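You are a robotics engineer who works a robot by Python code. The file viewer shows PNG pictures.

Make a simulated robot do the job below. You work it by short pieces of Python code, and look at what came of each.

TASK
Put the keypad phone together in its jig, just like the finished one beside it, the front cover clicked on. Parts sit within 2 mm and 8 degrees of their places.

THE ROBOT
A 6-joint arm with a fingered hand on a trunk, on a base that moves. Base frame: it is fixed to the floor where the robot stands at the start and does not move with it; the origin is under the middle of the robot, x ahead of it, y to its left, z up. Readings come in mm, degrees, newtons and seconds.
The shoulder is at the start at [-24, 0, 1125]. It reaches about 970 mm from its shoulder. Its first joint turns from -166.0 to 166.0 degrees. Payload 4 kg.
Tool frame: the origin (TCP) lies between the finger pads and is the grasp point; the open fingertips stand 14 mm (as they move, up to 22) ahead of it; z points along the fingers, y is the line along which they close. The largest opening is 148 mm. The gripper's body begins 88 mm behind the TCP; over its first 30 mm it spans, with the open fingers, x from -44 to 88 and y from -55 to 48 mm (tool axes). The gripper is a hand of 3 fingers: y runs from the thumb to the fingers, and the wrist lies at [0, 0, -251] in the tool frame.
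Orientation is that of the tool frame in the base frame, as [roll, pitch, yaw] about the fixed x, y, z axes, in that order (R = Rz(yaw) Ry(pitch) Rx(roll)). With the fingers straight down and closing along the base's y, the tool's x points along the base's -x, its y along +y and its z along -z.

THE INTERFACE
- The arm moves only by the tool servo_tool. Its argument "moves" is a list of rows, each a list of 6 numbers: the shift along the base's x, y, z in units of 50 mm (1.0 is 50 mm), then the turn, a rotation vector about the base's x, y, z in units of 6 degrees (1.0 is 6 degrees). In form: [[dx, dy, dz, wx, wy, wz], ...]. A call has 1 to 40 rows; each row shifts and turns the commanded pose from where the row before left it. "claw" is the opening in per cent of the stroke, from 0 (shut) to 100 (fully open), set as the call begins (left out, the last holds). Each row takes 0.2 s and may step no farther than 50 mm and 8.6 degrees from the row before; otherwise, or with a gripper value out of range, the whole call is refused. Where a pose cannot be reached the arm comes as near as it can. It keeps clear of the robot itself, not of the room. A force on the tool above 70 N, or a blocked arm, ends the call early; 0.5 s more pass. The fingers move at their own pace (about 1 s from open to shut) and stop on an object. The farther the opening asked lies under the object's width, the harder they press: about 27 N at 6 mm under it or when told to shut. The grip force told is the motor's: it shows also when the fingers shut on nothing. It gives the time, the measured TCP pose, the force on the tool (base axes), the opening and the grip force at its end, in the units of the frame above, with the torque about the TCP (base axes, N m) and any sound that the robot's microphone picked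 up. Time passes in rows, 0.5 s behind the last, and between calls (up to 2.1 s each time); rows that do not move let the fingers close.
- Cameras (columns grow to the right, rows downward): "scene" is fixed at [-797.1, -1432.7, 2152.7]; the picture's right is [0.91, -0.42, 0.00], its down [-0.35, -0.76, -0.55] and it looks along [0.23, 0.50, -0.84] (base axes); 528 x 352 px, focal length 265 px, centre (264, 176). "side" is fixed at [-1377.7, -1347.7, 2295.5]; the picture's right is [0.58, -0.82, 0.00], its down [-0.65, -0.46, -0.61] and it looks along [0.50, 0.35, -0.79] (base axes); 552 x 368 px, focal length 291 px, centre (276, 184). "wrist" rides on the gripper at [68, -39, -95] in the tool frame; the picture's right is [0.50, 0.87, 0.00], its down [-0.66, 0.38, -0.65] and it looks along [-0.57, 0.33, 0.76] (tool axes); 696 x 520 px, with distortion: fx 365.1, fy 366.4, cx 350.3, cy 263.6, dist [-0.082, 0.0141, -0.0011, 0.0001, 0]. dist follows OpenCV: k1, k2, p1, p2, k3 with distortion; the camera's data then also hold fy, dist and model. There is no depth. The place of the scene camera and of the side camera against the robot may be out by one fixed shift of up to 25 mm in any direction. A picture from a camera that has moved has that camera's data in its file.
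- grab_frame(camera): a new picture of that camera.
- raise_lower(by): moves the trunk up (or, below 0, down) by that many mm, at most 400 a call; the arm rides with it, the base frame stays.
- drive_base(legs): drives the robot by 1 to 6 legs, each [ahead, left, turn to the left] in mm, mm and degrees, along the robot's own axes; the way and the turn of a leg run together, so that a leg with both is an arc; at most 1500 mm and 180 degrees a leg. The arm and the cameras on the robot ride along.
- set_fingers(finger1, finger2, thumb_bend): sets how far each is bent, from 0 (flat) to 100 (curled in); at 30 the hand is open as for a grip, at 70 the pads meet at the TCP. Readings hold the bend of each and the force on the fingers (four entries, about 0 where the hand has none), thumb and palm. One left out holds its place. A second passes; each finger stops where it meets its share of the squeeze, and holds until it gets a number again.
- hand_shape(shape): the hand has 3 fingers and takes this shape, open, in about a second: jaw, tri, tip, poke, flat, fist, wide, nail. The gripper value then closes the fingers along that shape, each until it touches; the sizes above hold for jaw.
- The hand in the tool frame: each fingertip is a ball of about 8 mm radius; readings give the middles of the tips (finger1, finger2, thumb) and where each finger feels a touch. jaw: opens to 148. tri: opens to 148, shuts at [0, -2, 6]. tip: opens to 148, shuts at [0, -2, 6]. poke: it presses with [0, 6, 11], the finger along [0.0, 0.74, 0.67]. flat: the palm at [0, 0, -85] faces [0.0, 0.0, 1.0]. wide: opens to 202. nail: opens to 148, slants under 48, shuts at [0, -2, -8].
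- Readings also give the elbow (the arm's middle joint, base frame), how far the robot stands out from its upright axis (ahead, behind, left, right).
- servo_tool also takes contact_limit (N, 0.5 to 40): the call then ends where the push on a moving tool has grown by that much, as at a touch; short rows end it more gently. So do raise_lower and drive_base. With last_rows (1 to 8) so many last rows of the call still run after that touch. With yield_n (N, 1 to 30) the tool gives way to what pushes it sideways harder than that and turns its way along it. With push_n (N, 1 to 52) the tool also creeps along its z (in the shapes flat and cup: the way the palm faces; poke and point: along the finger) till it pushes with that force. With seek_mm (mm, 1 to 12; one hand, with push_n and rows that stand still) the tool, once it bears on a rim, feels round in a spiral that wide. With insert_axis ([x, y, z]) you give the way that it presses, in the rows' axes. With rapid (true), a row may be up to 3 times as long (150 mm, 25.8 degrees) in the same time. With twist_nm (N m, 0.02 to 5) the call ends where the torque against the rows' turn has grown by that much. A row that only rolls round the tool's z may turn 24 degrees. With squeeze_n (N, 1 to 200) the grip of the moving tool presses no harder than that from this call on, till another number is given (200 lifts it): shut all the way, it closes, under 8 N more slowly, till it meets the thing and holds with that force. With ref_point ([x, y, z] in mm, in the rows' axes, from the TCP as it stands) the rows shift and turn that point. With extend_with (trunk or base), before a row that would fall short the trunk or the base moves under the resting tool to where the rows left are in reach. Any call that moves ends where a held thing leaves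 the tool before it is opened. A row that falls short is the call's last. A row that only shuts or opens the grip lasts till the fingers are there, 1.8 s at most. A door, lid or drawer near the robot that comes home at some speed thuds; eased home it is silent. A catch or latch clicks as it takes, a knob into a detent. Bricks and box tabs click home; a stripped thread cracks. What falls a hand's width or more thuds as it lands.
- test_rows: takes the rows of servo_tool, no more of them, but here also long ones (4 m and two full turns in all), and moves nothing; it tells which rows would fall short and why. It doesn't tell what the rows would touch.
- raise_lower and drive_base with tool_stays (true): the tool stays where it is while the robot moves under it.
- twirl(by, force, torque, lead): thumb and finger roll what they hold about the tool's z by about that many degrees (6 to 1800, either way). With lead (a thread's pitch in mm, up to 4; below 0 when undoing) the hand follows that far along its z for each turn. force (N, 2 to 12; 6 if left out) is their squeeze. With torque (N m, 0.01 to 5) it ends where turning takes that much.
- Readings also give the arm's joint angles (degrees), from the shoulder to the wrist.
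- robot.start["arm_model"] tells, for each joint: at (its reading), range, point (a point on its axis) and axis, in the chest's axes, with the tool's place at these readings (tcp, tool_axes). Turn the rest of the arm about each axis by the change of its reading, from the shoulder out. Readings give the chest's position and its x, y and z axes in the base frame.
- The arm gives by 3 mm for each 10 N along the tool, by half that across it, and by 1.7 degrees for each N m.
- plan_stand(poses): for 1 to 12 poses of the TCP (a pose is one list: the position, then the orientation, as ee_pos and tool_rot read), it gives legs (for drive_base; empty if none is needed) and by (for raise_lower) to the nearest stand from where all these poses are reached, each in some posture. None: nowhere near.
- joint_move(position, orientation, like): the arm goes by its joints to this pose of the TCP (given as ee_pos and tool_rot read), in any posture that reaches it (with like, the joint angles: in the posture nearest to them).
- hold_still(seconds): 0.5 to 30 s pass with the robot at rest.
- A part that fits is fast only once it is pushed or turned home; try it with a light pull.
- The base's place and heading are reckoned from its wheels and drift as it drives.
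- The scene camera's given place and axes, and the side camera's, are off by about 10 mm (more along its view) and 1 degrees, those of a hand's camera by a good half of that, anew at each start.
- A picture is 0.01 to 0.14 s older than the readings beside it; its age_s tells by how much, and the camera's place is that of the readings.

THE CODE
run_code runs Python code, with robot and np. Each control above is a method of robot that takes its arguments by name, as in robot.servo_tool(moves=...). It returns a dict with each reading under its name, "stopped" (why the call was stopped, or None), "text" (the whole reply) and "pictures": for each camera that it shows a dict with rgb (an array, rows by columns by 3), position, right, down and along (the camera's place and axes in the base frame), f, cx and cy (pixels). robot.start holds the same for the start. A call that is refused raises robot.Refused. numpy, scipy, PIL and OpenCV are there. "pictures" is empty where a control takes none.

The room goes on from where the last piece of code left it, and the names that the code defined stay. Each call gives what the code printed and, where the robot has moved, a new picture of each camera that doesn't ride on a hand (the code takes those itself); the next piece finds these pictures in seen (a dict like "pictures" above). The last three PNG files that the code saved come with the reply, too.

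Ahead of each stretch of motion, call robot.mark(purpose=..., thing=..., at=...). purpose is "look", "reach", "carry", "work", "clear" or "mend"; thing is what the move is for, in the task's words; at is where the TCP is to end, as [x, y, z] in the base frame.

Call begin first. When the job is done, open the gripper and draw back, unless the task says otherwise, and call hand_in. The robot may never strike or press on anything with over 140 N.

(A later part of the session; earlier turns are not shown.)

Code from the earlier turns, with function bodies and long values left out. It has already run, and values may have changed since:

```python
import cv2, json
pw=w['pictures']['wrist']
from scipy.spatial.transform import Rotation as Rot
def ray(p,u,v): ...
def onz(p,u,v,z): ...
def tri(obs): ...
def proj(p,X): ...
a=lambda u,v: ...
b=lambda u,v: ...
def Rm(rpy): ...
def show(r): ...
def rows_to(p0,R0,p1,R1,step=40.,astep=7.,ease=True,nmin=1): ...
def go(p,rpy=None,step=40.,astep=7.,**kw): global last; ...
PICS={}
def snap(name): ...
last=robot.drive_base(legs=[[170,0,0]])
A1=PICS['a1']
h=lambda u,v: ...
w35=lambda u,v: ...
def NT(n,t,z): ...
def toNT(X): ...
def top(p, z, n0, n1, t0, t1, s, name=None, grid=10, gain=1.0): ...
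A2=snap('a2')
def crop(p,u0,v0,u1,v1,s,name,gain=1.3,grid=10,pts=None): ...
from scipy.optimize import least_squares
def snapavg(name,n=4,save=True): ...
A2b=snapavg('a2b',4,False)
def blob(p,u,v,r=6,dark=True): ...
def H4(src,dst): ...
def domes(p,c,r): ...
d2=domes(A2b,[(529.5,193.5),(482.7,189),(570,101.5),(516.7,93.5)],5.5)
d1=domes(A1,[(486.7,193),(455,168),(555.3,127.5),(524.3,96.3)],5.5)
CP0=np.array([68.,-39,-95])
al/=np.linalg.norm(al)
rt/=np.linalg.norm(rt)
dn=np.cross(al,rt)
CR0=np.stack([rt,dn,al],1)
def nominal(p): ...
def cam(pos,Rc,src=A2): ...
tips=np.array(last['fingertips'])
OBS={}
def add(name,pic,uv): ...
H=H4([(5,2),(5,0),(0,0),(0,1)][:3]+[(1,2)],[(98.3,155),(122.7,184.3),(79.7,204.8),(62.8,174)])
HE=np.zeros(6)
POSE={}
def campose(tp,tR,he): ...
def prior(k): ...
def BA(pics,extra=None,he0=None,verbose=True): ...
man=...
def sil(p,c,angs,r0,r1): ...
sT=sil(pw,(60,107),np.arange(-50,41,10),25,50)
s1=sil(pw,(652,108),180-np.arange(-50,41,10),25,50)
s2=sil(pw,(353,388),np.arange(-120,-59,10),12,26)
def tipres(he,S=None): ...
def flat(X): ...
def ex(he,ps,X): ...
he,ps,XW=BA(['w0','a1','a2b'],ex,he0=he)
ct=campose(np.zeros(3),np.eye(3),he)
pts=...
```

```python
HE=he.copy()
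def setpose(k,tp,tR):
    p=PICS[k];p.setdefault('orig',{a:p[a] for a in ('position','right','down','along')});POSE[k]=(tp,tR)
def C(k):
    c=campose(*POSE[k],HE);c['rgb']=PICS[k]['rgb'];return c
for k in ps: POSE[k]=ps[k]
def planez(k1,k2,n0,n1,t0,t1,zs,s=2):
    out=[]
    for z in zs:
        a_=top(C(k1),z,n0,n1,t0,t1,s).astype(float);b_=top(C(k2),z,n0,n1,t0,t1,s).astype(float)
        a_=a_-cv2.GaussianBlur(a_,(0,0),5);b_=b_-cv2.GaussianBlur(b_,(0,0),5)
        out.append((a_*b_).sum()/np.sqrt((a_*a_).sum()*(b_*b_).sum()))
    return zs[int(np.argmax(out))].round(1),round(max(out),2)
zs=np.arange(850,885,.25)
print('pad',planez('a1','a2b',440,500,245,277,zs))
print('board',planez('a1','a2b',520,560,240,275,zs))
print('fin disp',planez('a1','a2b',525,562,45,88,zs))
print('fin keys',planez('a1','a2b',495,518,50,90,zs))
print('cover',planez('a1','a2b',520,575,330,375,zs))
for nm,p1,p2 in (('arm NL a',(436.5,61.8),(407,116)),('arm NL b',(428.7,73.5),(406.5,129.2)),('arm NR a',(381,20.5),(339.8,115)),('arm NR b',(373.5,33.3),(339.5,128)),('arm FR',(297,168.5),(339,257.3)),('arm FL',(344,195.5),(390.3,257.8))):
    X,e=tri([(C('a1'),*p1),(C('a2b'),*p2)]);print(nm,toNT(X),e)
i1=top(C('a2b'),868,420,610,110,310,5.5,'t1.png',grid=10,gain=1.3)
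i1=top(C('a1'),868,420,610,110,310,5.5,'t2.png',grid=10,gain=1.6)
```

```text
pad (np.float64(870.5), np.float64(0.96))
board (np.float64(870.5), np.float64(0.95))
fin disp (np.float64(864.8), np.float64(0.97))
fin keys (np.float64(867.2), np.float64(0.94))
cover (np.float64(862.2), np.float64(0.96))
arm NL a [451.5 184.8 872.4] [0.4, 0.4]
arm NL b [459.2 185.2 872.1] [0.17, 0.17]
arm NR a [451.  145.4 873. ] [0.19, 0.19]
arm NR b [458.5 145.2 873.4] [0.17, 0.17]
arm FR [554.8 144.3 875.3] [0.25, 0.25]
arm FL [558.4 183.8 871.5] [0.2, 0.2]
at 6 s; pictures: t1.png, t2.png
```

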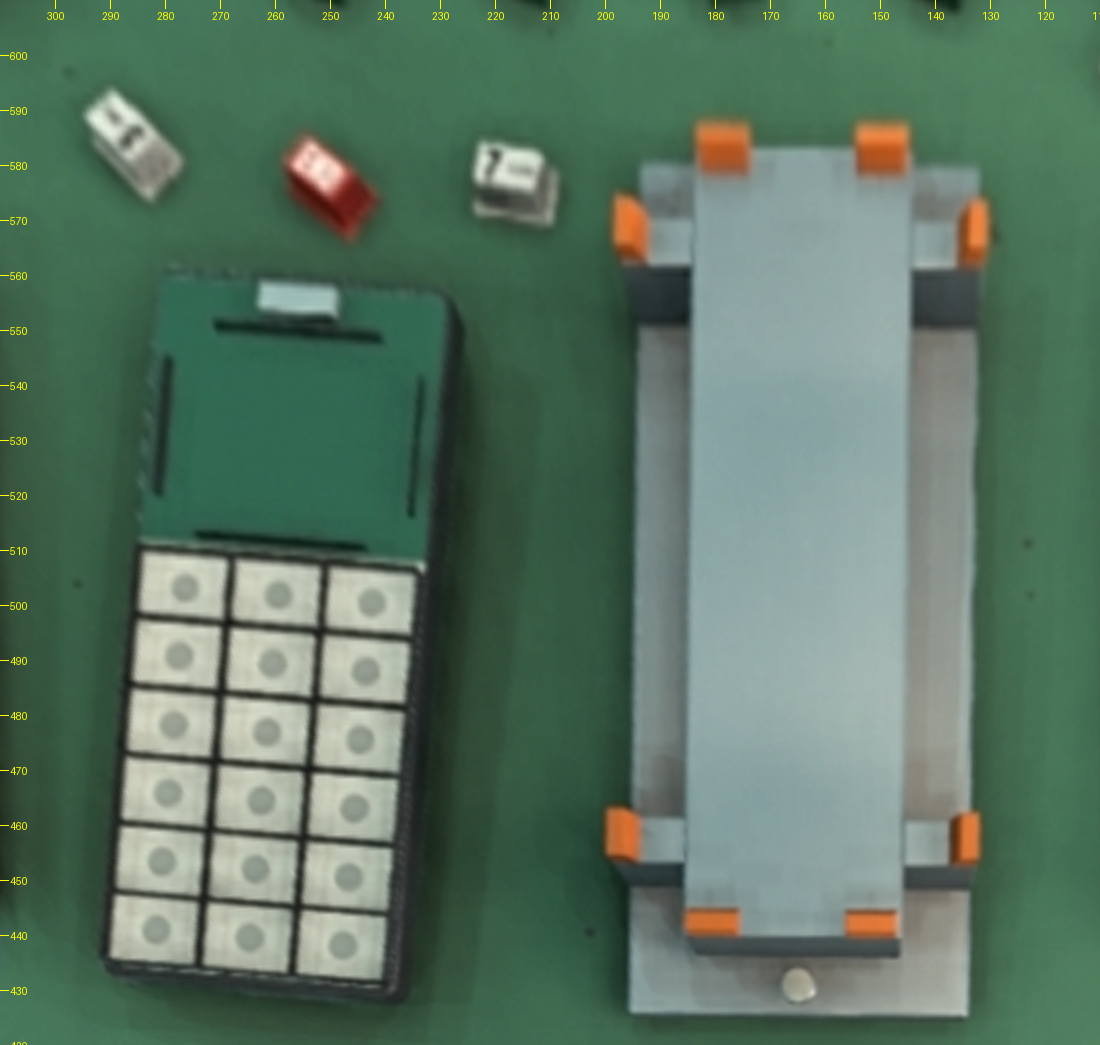

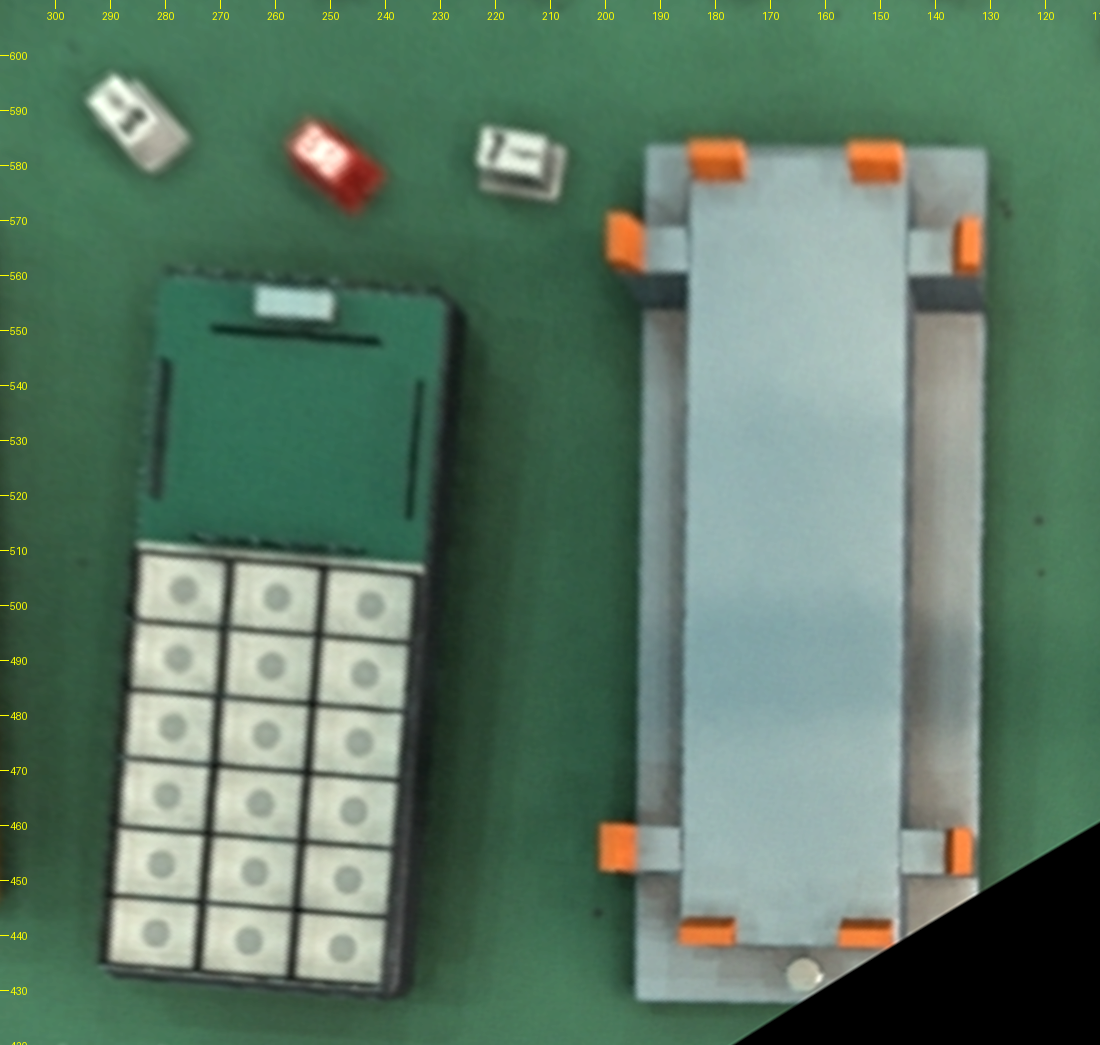

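```python
CUR=dict(p=POSE['a2b'][0].copy(),R=Rot.from_matrix(POSE['a2b'][1]))
LOG=[]
def yawR(a): # a: angle of the thing's long axis from n, degrees
    return Rm([180,0,147+a])
def path_rows(wps,step=40.,astep=7.):
    # wps: list of (pos,Rot); smooth polyline, one speed profile
    P=[CUR['p']]+[np.array(w[0],float) for w in wps];R=[CUR['R']]+[w[1] for w in wps]
    rows=[]
    for i in range(len(wps)):
        st=wps[i][2] if len(wps[i])>2 else step
        rv=(R[i+1]*R[i].inv()).as_rotvec(degrees=True);d=P[i+1]-P[i]
        n=max(1,int(np.ceil(np.linalg.norm(d)/st)),int(np.ceil(np.linalg.norm(rv)/astep)))
        w=np.ones(n)
        if n>=3:
            w=np.ones(n+1)
            if i==0:w[0]=.5
            w[-1]=.5
        w/=w.sum()
        rows+=[[float(x) for x in np.r_[d*k/50,rv*k/6]] for k in w]
    return rows
def brief(r):
    print('t',r['t'],'stop',r['stopped'],'ee',toNT(r['ee_pos']),r['tool_rot'],'F',r['contact_force'],'gap',r['finger_gap'],'gf',r['gripper_force'],'bend',r['bend'],'ff',r['finger forces'],'tips',r['fingertips'],{k:r[k] for k in r if k not in robot.start and not k.startswith('joints allow')})
def mv(wps,still=0,step=40.,astep=7.,**kw):
    global last
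    rows=(path_rows(wps,step,astep) if wps else [])+[[0.]*6]*still
    last=robot.servo_tool(moves=rows,**kw)
    if wps:
        CUR['p']=np.array(wps[-1][0],float);CUR['R']=wps[-1][1]
    if last['stopped'] or 'push_n' in kw:
        CUR['p']=np.array(last['ee_pos'],float)
    LOG.append((CUR['p'].copy(),CUR['R'],last['ee_pos'],last['tool_rot'],rows))
    brief(last);return last
def mark(purpose,thing,p): robot.mark(purpose=purpose,thing=thing,at=[round(float(x),1) for x in p])
g=NT(495.4,270.7,880)
mark('reach','phone body',g)
mv([(NT(495.4,270.7,925),yawR(-4.6))],claw=67)
B1=snapavg('b1')
print(toNT(nominal(B1)[0]))
```

```text
t 7.0 stop None ee [492.7 269.4 925.3] [-180.0, 0.1, 142.4] F [-0.3, -0.3, 0.4] gap 93.9 gf 0.2 bend [46.0, 46.0, 43.0] ff [0.0, 0.0, 0.1, 0.0, 0.0, 0.1] tips [[45.2, 25.9, 5.6], [-45.2, 25.2, 6.3], [-0.2, -57.0, 5.9]] {}
[494.5 269.2 924.8]
at 7 s; pictures: scene, side, b1.png
```

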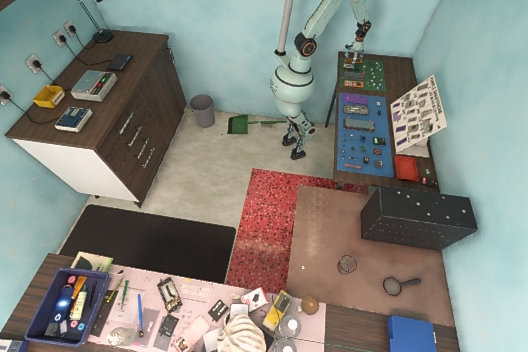

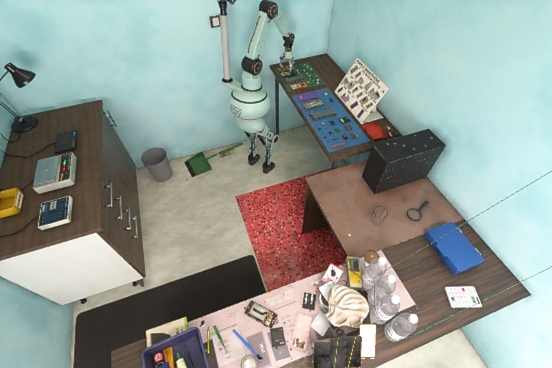

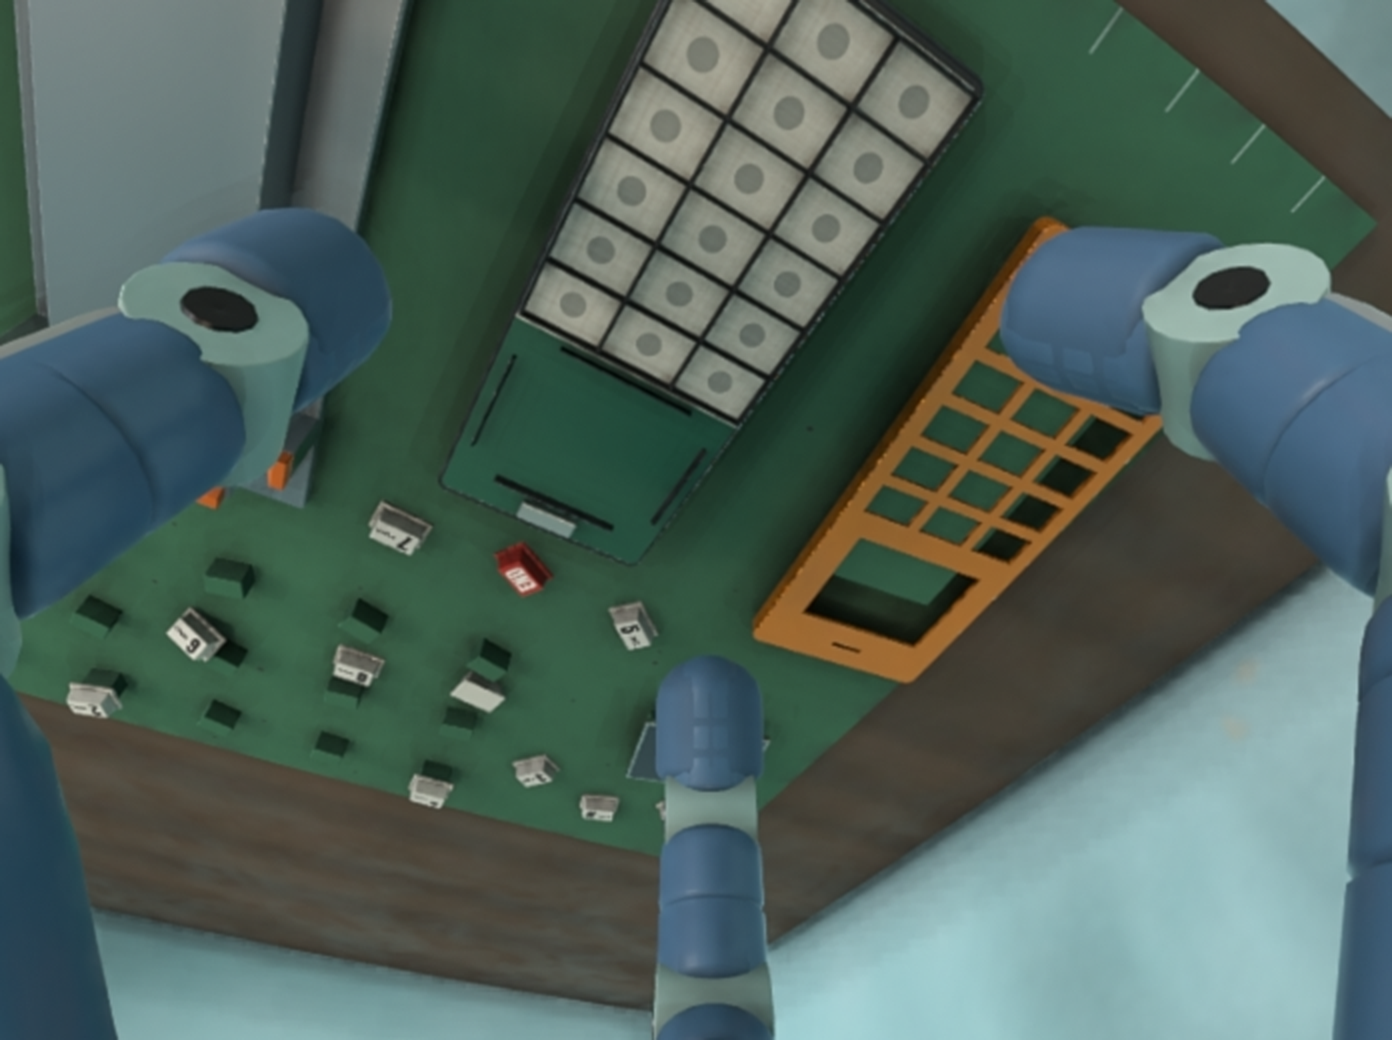

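```python
def patch(c,X,half,s,gray=True):
    k=int(round(half*s));g=np.arange(-k,k+1)/s
    Xx,Yy=np.meshgrid(g,g);P=np.stack([X[0]+Xx,X[1]+Yy,np.full_like(Xx,X[2])],-1)
    uv=proj(c,P.reshape(-1,3)).reshape(Xx.shape+(2,)).astype(np.float32)
    ok=(uv[...,0].min()>1)&(uv[...,0].max()<694)&(uv[...,1].min()>1)&(uv[...,1].max()<518)
    return cv2.remap(c['rgb'].astype(np.float32),uv[...,0],uv[...,1],cv2.INTER_CUBIC),ok
def match(cref,cnew,X,half=4,search=4,s=4,Xn=None):
    Xn=X if Xn is None else Xn
    if (Xn-cnew['position'])@cnew['along']<20: return None,0
    a_,ok=patch(cref,X,half,s);b_,ok2=patch(cnew,Xn,half+search,s)
    if not ok or not patch(cnew,Xn,half,1)[1]: return None,0
    a_=cv2.GaussianBlur(a_,(0,0),.25*s);b_=cv2.GaussianBlur(b_,(0,0),.25*s)
    r=cv2.matchTemplate(b_,a_,cv2.TM_CCOEFF_NORMED);j,i=np.unravel_index(r.argmax(),r.shape)
    if min(i,j)==0 or max(i,j)==r.shape[0]-1: return None,0
    di=.5*(r[j,i-1]-r[j,i+1])/(r[j,i-1]-2*r[j,i]+r[j,i+1]);dj=.5*(r[j-1,i]-r[j+1,i])/(r[j-1,i]-2*r[j,i]+r[j+1,i])
    k=(r.shape[0]-1)/2
    return proj(cnew,Xn+np.array([(i+di-k)/s,(j+dj-k)/s,0]))[0],float(r.max())
POSE['b1']=prior('b1')
for n,X in XW.items():
    if n in('dispFL','dispNL','matFL','matFR'): continue
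    uv,sc_=match(C('a2b'),C('b1'),X,half=3.5 if n[0]=='d' else (7 if 'slot' in n else 3))
    if uv is not None and sc_>.85: add(n,'b1',uv);print(n,uv-proj(C('b1'),X)[0],round(sc_,2))
# tick marks' inner ends and mat corner
_=top(C('b1'),853,400,760,120,400,3.4,'t1.png',grid=20,gain=1.5)
_=top(C('a2b'),853,400,760,20,400,3.2,'t2.png',grid=20,gain=1.3)
```

```text
d00 [0.7 3.3] 0.95
d01 [1.2 3.4] 0.96
d02 [1.6 3.6] 0.95
d10 [0.5 3.5] 0.96
d11 [1.1 3.7] 0.96
d12 [1.2 4.2] 0.96
d20 [0.3 4.5] 0.96
d21 [0.9 4.7] 0.95
d22 [1.2 5.2] 0.94
d30 [0.5 4.5] 0.96
d31 [0.8 5. ] 0.97
d32 [1.3 5.5] 0.97
d40 [0.1 4.8] 0.97
d41 [0.7 5.4] 0.97
d42 [1.1 5.8] 0.97
d50 [0.1 5.2] 0.97
covslot [-0.5  1.2] 0.96
jigFL [0.4 1.7] 0.96
at 7 s; pictures: t1.png, t2.png
```

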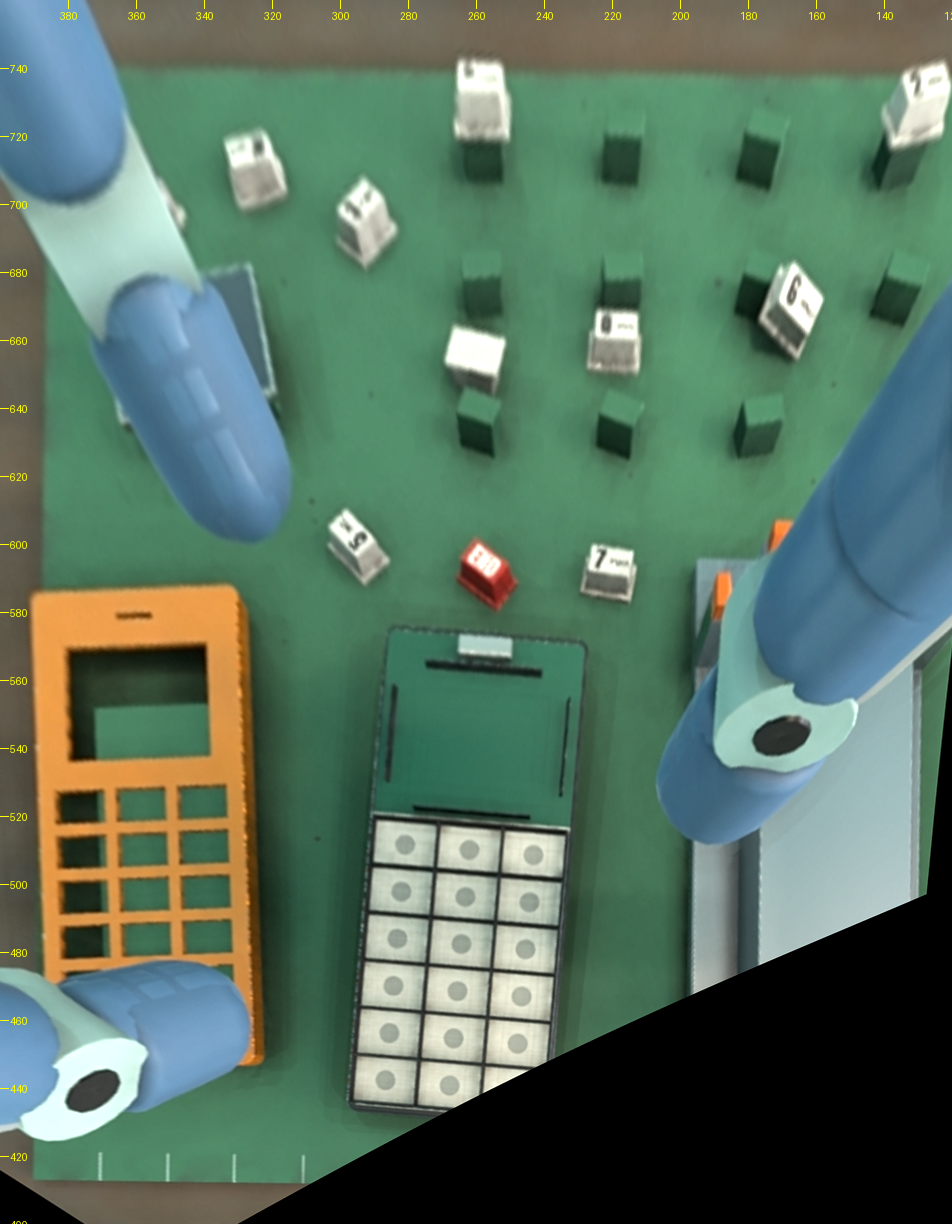

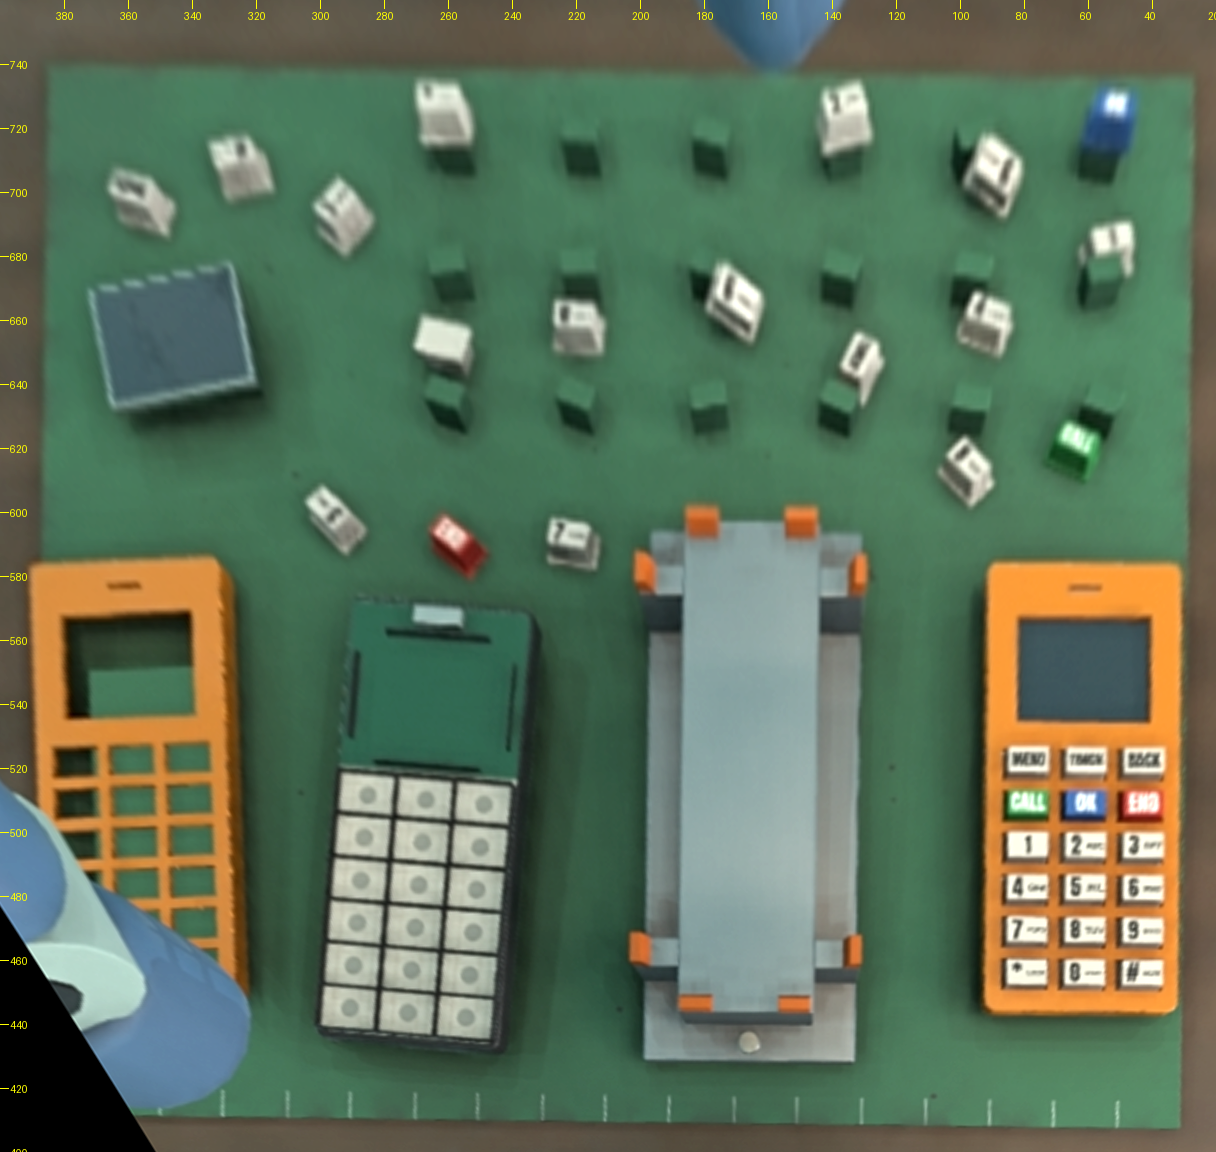

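```python
MATP=['matFL','matFR','speck1','speck2','speck3']
def lm(name,ref,X,pics,half=3,thr=.8,search=3):
    add(name,ref,proj(C(ref),X)[0]);o=[]
    for k in pics:
        if k==ref: continue
        uv,sc_=match(C(ref),C(k),X,half=half,search=search)
        if uv is not None and sc_>thr: add(name,k,uv);o.append((k,round(sc_,2)))
    return o
allp=['w0','a1','a2b','b1']
for i in range(17):
    t=50.8+19.98*i;n=408.2+(t-30)*(412-408.2)/(390-30)+8
    o=lm('tick%d'%i,'b1' if i>=13 else 'a2b',NT(n,t,853),allp,half=4,thr=.7,search=2.5)
    if o: MATP.append('tick%d'%i)
    print(i,o,end=';')
for nm,n,t in (('sp4',513.5,306.6),('sp5',612.8,308.5),('sp6',647,155),('sp7',643.5,289.5)):
    o=lm(nm,'b1',NT(n,t,853),allp,half=2.5,thr=.65,search=2.5);print(nm,o)
    if o: MATP.append(nm)
o=lm('matNL','b1',NT(412.7,390,853),allp,half=5,thr=.8);print(o);MATP.append('matNL')
def flat(X):
    z=np.array([X['d%d%d'%(i,j)][2] for i in range(6) for j in range(3)]);m=np.array([X[n][2] for n in MATP if n in X])
    return np.r_[(z-z.mean())/.2,(m-m.mean())/.2]
def ex(he,ps,X): return np.r_[flat(X),(tipres(he)-8.3)/2]
he,ps,XW=BA(allp,ex)
HE=he.copy();POSE.update(ps)
for n in XW: print(n,toNT(XW[n]),end='; ')
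for k in allp: print(k,toNT(POSE[k][0]),Rot.from_matrix(POSE[k][1]).as_euler('xyz',degrees=True).round(2).tolist())
```

```text
0 [];1 [];2 [];3 [];4 [('w0', 0.96)];5 [('w0', 0.95)];6 [];7 [];8 [('a1', 0.98)];9 [('w0', 0.93), ('a1', 0.97)];10 [('w0', 0.96), ('a1', 0.98)];11 [('w0', 0.92), ('a1', 0.97)];12 [('w0', 0.91), ('a1', 0.97)];13 [('w0', 0.85), ('a1', 0.91), ('a2b', 0.96)];14 [('w0', 0.86), ('a1', 0.93)];15 [('w0', 0.84), ('a1', 0.77)];16 [('w0', 0.85)];sp4 [('w0', 0.67), ('a1', 0.83), ('a2b', 0.91)]
sp5 [('w0', 0.83), ('a1', 0.83), ('a2b', 0.89)]
sp6 [('a1', 0.9), ('a2b', 0.88)]
sp7 [('a1', 0.84), ('a2b', 0.88)]
[]
he [-3.05  0.95 20.12  0.19  0.43 -0.1 ] sd [0.68 0.73 0.84 0.14 0.23 0.26] cost 38.96023506038718 381
w0 [-2.19 -0.63 -0.3  -0.02 -0.03 -0.12] rms 0.21 []
a1 [ 0.08 -0.36  0.57  0.06  0.07 -0.  ] rms 0.39 ['tick15']
a2b [ 0.46  0.45 -0.03  0.01  0.02 -0.02] rms 0.22 []
b1 [-0.43 -0.05 -0.28 -0.02 -0.09  0.01] rms 0.14 []
d00 [503.6 276.2 868.3]; d01 [502.2 259.3 868.2]; d02 [500.6 242.2 868.2]; d10 [491.2 277.2 868.3]; d11 [489.7 260.3 868.3]; d12 [488.2 243.3 868.3]; d20 [478.8 278.4 868.3]; d21 [477.3 261.4 868.2]; d22 [475.9 244.4 868.3]; d30 [466.3 279.5 868.2]; d31 [464.8 262.5 868.3]; d32 [463.3 245.6 868.3]; d40 [453.8 280.6 868.3]; d41 [452.3 263.6 868.3]; d42 [450.8 246.7 868.2]; d50 [441.4 281.7 868.3]; d51 [439.9 264.7 868.3]; d52 [438.4 247.8 868.2]; matFL [742.5 385.4 852. ]; matFR [737.1  25.4 852.1]; dispFL [657.6 362.1 864.1]; dispNL [624.5 356.2 862.4]; covslot [571.  352.6 861.8]; finslot [566.3  64.7 865.1]; speck1 [445.1 206.9 852.1]; speck2 [510.4 120.6 852.1]; speck3 [520.5 121.  852.1]; jigNL [428.3 198.3 855.6]; jigFR [589.2 130.2 857.5]; jigFL [590.8 195.1 856.7]; tick4 [417.1 131.  852. ]; tick5 [417.4 151.1 852. ]; tick8 [418.3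 211.3 852.1]; tick9 [418.9 231.4 852.1]; tick10 [418.9 251.5 852.1]; tick11 [419.3 271.5 852.1]; tick12 [419.7 291.6 852.1]; tick13 [419.  310.9 852.1]; tick14 [419.4 331.  852.1]; tick15 [419.9 351.  852.1]; tick16 [420.  371.1 852.1]; sp4 [513.8 306.5 852.1]; sp5 [614.1 308.  852. ]; sp6 [647.4 153.3 852.1]; sp7 [644.8 288.7 852.1]; w0 [ 186.2  290.4 1111.9] [-179.99, 0.01, 179.85]
a1 [ 492.6  151.7 1029.2] [-179.92, 0.07, 147.04]
a2b [ 445.2  153.1 1006. ] [-179.95, -0.13, 117.03]
b1 [493.3 269.1 924.8] [-179.87, 0.14, 142.29]
at 7 s; pictures: none, as the robot has not moved
```

```python
OBS['tick15'].pop('a1')
def sync(k):
    CUR['p']=POSE[k][0].copy()
sync('b1')
g=NT(497.1,274.2,870.7)
mark('reach','phone body',g)
mv([(NT(497.1,274.2,890),yawR(-4.9),20),(g,yawR(-4.9),10)])
mv([],still=5,claw=20,squeeze_n=14)
B2=snapavg('b2');POSE['b2']=prior('b2');print(toNT(POSE['b2'][0]))
```

```text
t 8.2 stop None ee [496.9 274.9 871.3] [-180.0, 0.1, 142.4] F [1.5, 0.3, -1.0] gap 97.8 gf 0.1 bend [43.0, 43.0, 45.0] ff [0.1, 0.0, 0.1, 0.0, 0.0, 0.0] tips [[49.7, 28.1, 6.3], [-49.7, 27.7, 5.7], [0.2, -57.7, 6.0]] {}
t 10.1 stop None ee [496.7 274.7 871.5] [179.9, 0.2, 142.4] F [0.4, -0.6, -0.2] gap 62.6 gf 13.6 bend [60.0, 59.0, 49.0] ff [10.0, 7.9, 0.0, 0.0, 17.7, 0.0] tips [[21.7, 17.1, 3.7], [-23.1, 19.0, 3.6], [-0.2, -46.4, 6.0]] {'mean force': [-0.12, 0.07, -0.02], 'touch': [[22.2, 12.2, 3.7], [-23.6, 12.6, 3.8], [-0.1, -41.7, 5.9]]}
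[497.6 275.7 871.4]
at 10 s; pictures: scene, side, b2.png
```

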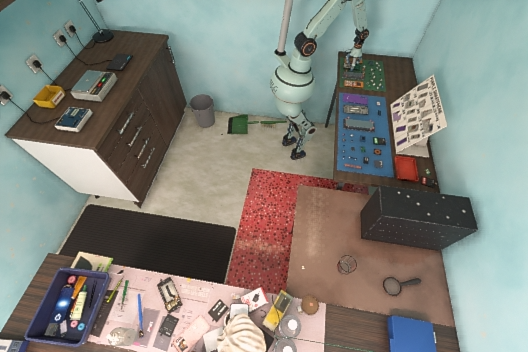

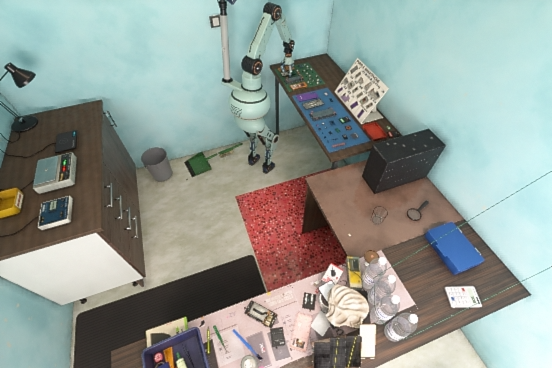

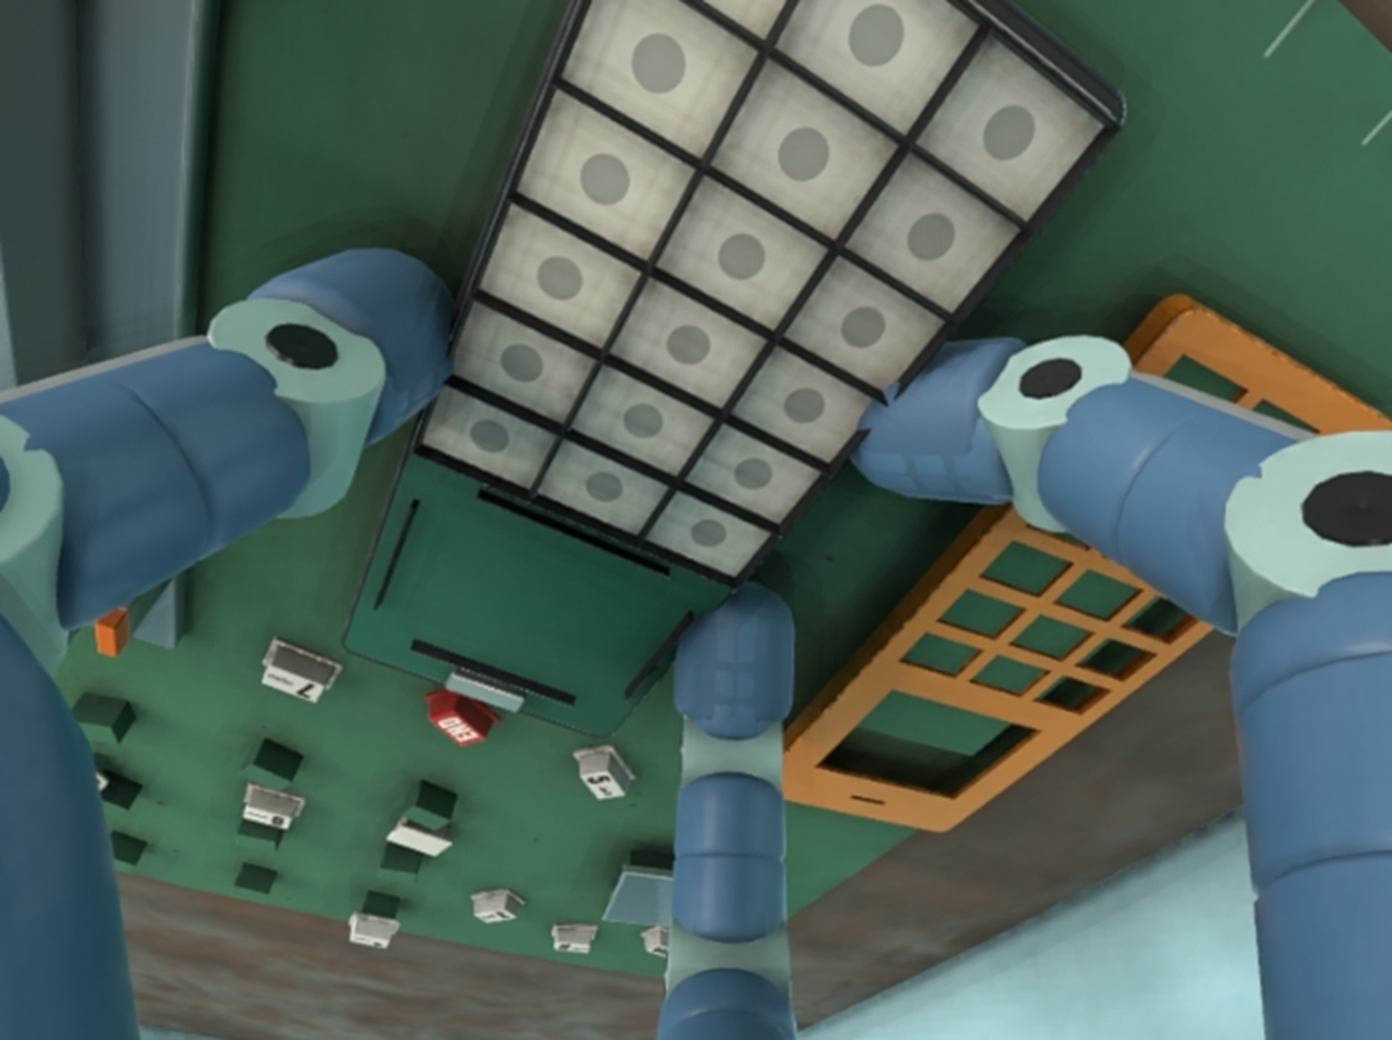

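```python
for n,X in XW.items():
    if n in('dispFL','dispNL','matFL','matFR') or n[0]=='d': continue
    uv,sc_=match(C('b1') if 'b1' in OBS[n] else C('a2b'),C('b2'),X,half=(7 if 'slot' in n else 3),search=3)
    if uv is not None and sc_>.8: print(n,uv-proj(C('b2'),X)[0],round(sc_,2))
PITCH=(12.47,17.0)
def body_fit(k,ref='b1',init=None,verbose=True):
    # rigid 6-dof pose of dome grid seen in picture k, in world
    D=np.array([XW0['d%d%d'%(i,j)] for i in range(6) for j in range(3)])
    c0=D.mean(0);sh=np.zeros(3) if init is None else init
    obs=[]
    for X in D:
        uv,sc_=match(C0ref,C(k),X,half=3.2,search=3,Xn=X+sh)
        if uv is not None and sc_>.8: obs.append((X,uv))
    def f(x):
        return np.concatenate([(proj(C(k),Rot.from_rotvec(x[3:],degrees=True).apply(X-c0)+c0+x[:3])[0]-uv) for X,uv in obs])
    s=least_squares(f,np.r_[sh,0,0,0],loss='soft_l1',f_scale=.5)
    if verbose:
      with np.printoptions(precision=2): print(len(obs),'shift',toNT(s.x[:3]),'rot',toNT(s.x[3:]),'rms',np.sqrt((s.fun**2).mean()).round(2))
    return s.x,c0
XW0=dict(XW);C0ref=C('b1')
x,c0=body_fit('b2')
for nm,p1,p2 in (('arm NL a',(436.5,61.8),(407,116)),('arm NL b',(428.7,73.5),(406.5,129.2)),('arm NR a',(381,20.5),(339.8,115)),('arm NR b',(373.5,33.3),(339.5,128)),('arm FL',(344,195.5),(390.3,257.8))):
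    X,e=tri([(C('a1'),*p1),(C('a2b'),*p2)]);print(nm,toNT(X),e)
i1=top(C('a2b'),871.5,425,595,120,210,7,'t1.png',grid=5,gain=1.3)
i1=top(C('a1'),871.5,425,595,120,210,7,'t2.png',grid=5,gain=1.6)
i1=top(C('b1'),868.3,425,595,215,305,7,'t3.png',grid=5,gain=1.9)
```

```text
covslot [1.9 1.4] 0.98
jigFL [0.9 1.9] 0.98
tick13 [5.6 0.8] 0.99
sp5 [1.5 1.8] 0.95
sp7 [1.4 1.5] 0.95
16 shift [0.54 0.58 1.76] rot [1.61 0.25 1.46] rms 0.18
arm NL a [452.1 185.3 871. ] [0.43, 0.43]
arm NL b [459.9 185.6 870.8] [0.2, 0.2]
arm NR a [451.3 145.6 871.7] [0.15, 0.15]
arm NR b [458.8 145.3 872.1] [0.12, 0.12]
arm FL [559.5 183.5 870.5] [0.2, 0.2]
at 10 s; pictures: t1.png, t2.png, t3.png
```

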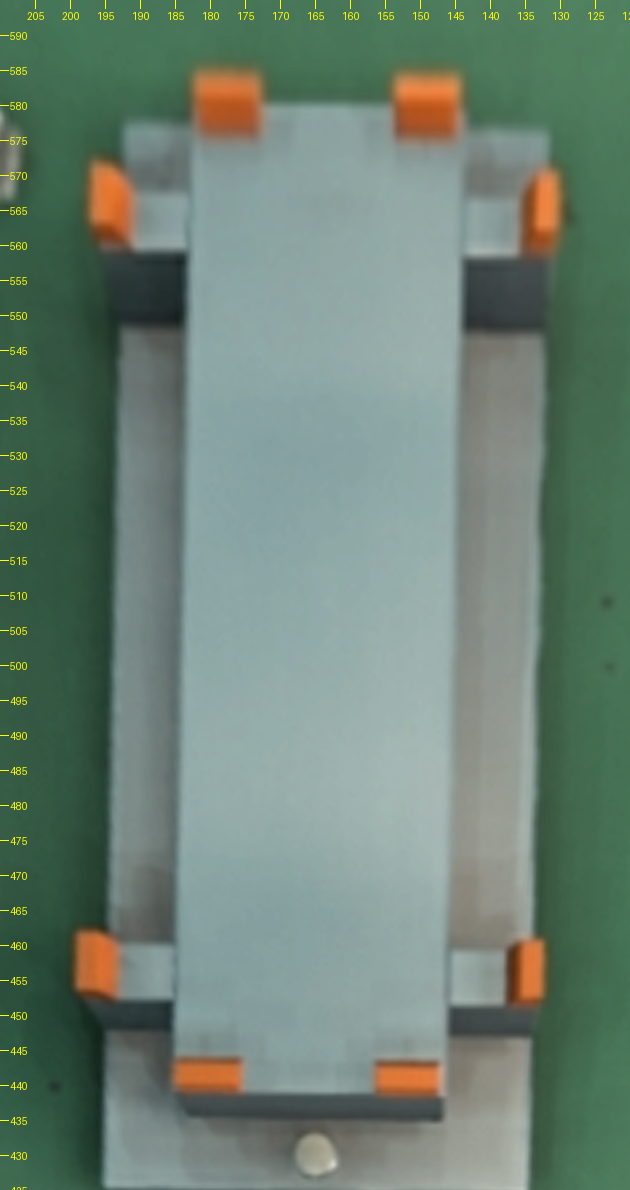

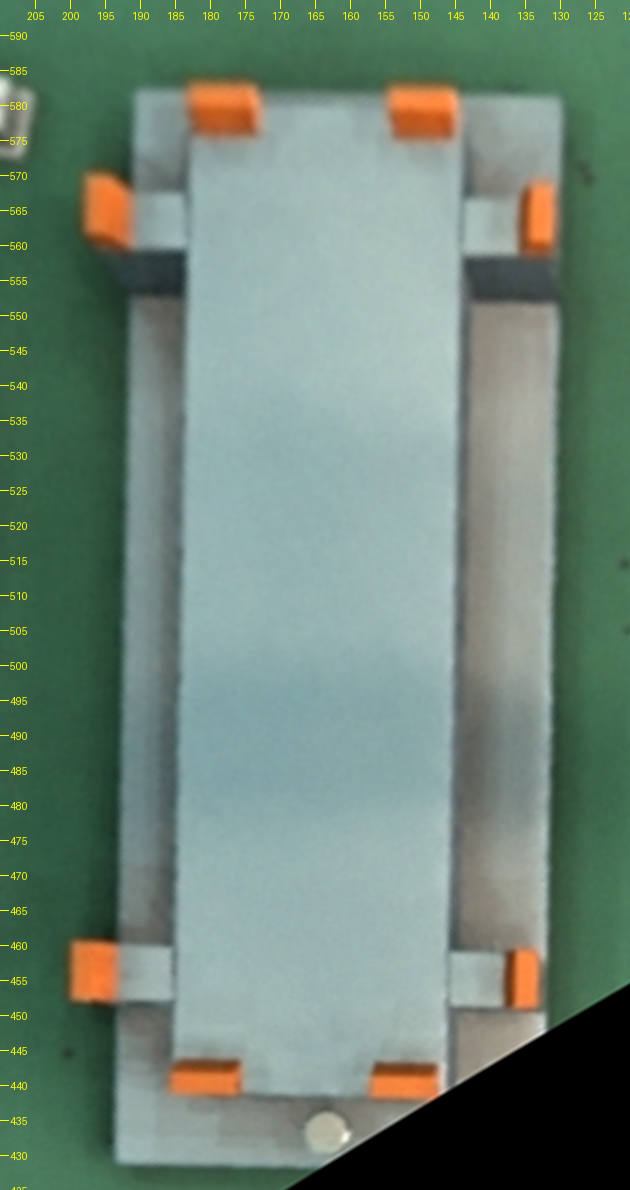

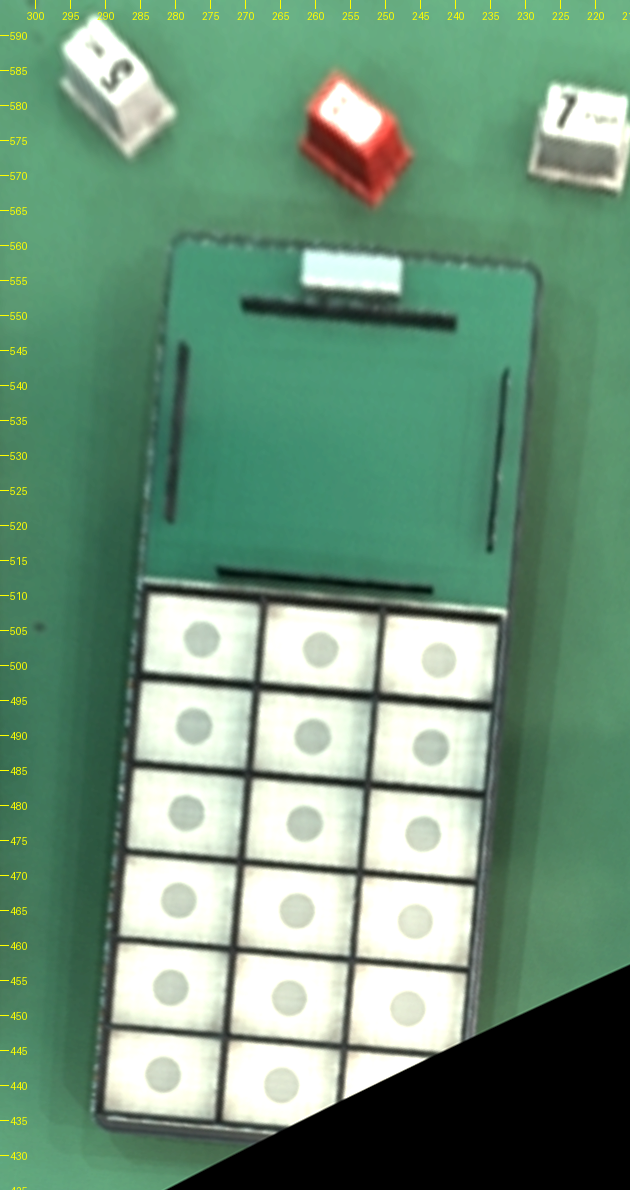

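```python
CUR['p']=NT(497.1,274.4,871.2)
g=NT(510.8,179.2,880.4)
mark('carry','phone body',g)
mv([(NT(497.5,272,895),yawR(-4.9),14),(NT(500,255,905),yawR(-4.4),25),(NT(509,192,903),yawR(-2.6),30),(NT(510.8,179.2,891),yawR(-2.4),12)])
B3=snapavg('b3');POSE['b3']=prior('b3');print(toNT(POSE['b3'][0]))
```

```text
t 12.2 stop None ee [510.1 179.  890.3] [179.7, -0.1, 144.3] F [0.5, 0.0, -0.8] gap 63.7 gf 13.9 bend [60.0, 59.0, 48.0] ff [10.5, 9.0, 0.0, 0.1, 19.6, 0.0] tips [[21.8, 16.3, 4.0], [-25.0, 15.4, 3.6], [-0.1, -47.8, 5.6]] {'touch': [[22.5, 10.2, 3.7], [-25.3, 10.2, 4.5], [0.3, -42.8, 6.0]]}
[511.5 179.8 890.4]
at 12 s; pictures: scene, side, b3.png
```

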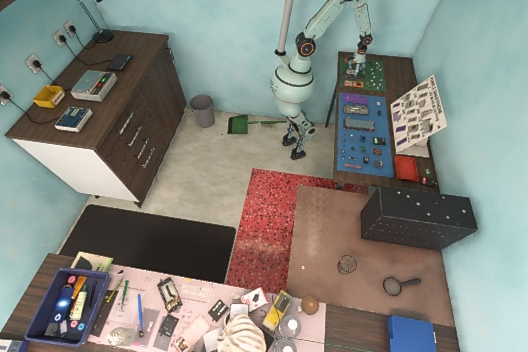

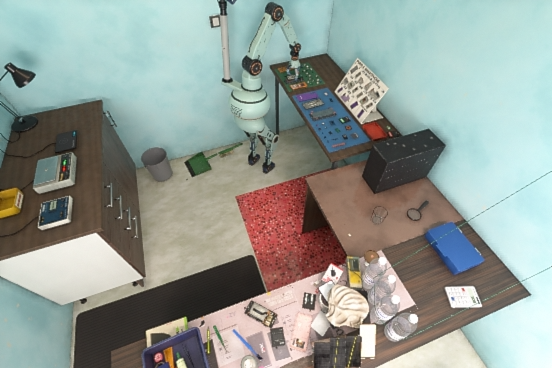

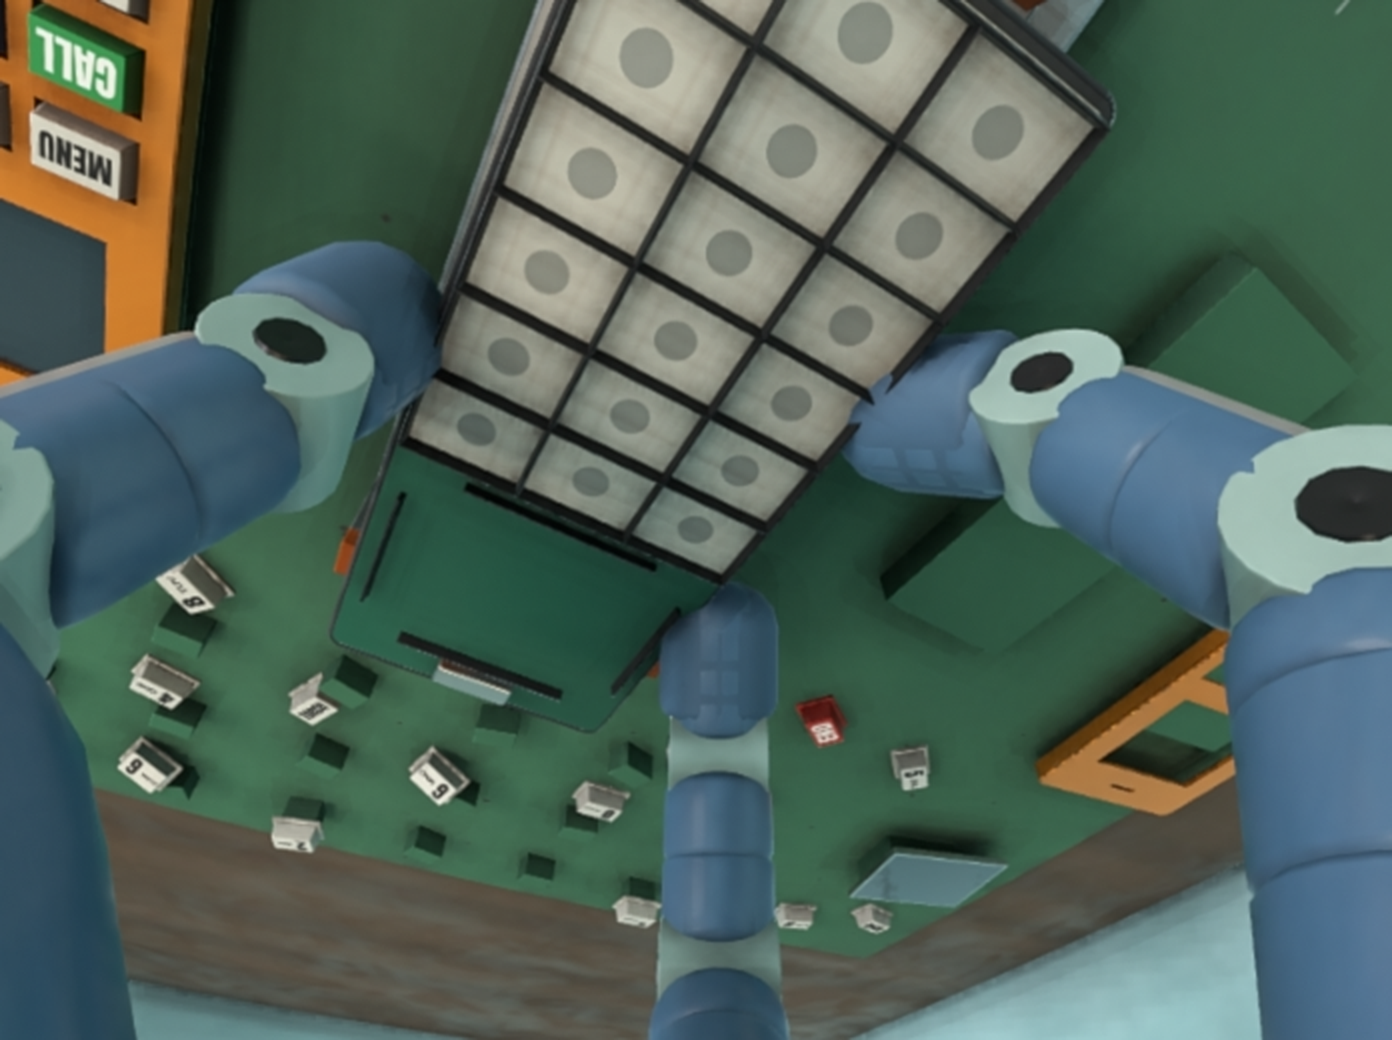

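```python
print('fin keys',planez('a1','a2b',495,520,45,90,np.arange(862,872,.25)))
_=top(C('a2b'),866.3,435,580,25,100,7,'t1.png',grid=5,gain=1.2)
for n,X in list(XW.items()):
    if n in('dispFL','dispNL','matFR') or n[0]=='d': continue
    for k in ('b2','b3'):
        ref='b1' if 'b1' in OBS[n] else 'a2b'
        if ref not in OBS[n]: continue
        uv,sc_=match(C(ref),C(k),X,half=(7 if 'slot' in n or 'mat' in n else 3),search=3)
        if uv is not None and sc_>.85 and n!='jigFL':
            uv0=proj(C(ref),X)[0]
            print(k,n,uv-proj(C(k),X)[0],round(sc_,2));add(n,k,uv)
for nm,n,t in (('fMENU',513.5,81.5),('fCALL',501,81.7),('fTORCH',513.3,64.5),('fOK',500.8,64.7),('fBACK',513,47.5),('f1',488.5,82)):
    print(nm,lm(nm,'a1',NT(n,t,866.3),['a2b','b3'],half=3,thr=.75,search=3))
allp=['w0','a1','a2b','b1','b2','b3']
he,ps,XW=BA(allp,ex)
for k in allp: print(k,toNT(ps[k][0]),Rot.from_matrix(ps[k][1]).as_euler('xyz',degrees=True).round(2).tolist())
```

```text
fin keys (np.float64(866.5), np.float64(0.92))
b3 matFL [0.3 0.9] 0.92
b2 covslot [1.9 1.4] 0.98
b3 covslot [-0.5  1.2] 0.98
b2 tick13 [5.6 0.8] 0.99
b2 sp5 [1.5 1.8] 0.95
b3 sp6 [-0.3  1.4] 0.93
b2 sp7 [1.4 1.5] 0.95
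b3 sp7 [-0.1  1.4] 0.91
fMENU [('a2b', 0.98), ('b3', 0.94)]
fCALL [('a2b', 0.97), ('b3', 0.95)]
fTORCH [('a2b', 0.96)]
fOK [('a2b', 0.98)]
fBACK [('a2b', 0.95)]
f1 [('a2b', 0.98)]
he [-3.11  0.81 20.08  0.14  0.49 -0.17] sd [0.66 0.69 0.84 0.11 0.2  0.24] cost 28.06295447023532 435
w0 [-2.5  -1.29 -0.29 -0.02 -0.04 -0.07] rms 0.21 []
a1 [ 0.12 -0.08  0.77  0.03  0.04 -0.04] rms 0.19 []
a2b [ 0.59  0.52  0.04  0.03 -0.01 -0.03] rms 0.21 []
b1 [-0.42  0.11  0.17 -0.01 -0.08  0.04] rms 0.09 []
b2 [-0.08 -0.65 -0.51 -0.   -0.   -0.01] rms 0.08 []
b3 [-0.07  0.14 -0.2  -0.    0.05  0.04] rms 0.13 []
w0 [ 186.3  289.6 1111.9] [-179.99, 0.02, 179.9]
a1 [ 492.5  152.  1029.4] [-179.91, 0.11, 147.0]
a2b [ 445.3  153.3 1006.1] [-179.99, -0.13, 117.02]
b1 [493.2 269.2 925.2] [-179.87, 0.13, 142.32]
b2 [497.9 275.1 870.9] [-179.98, 0.17, 142.24]
b3 [511.4 179.9 890.2] [179.66, -0.14, 144.29]
at 12 s; pictures: t1.png
```

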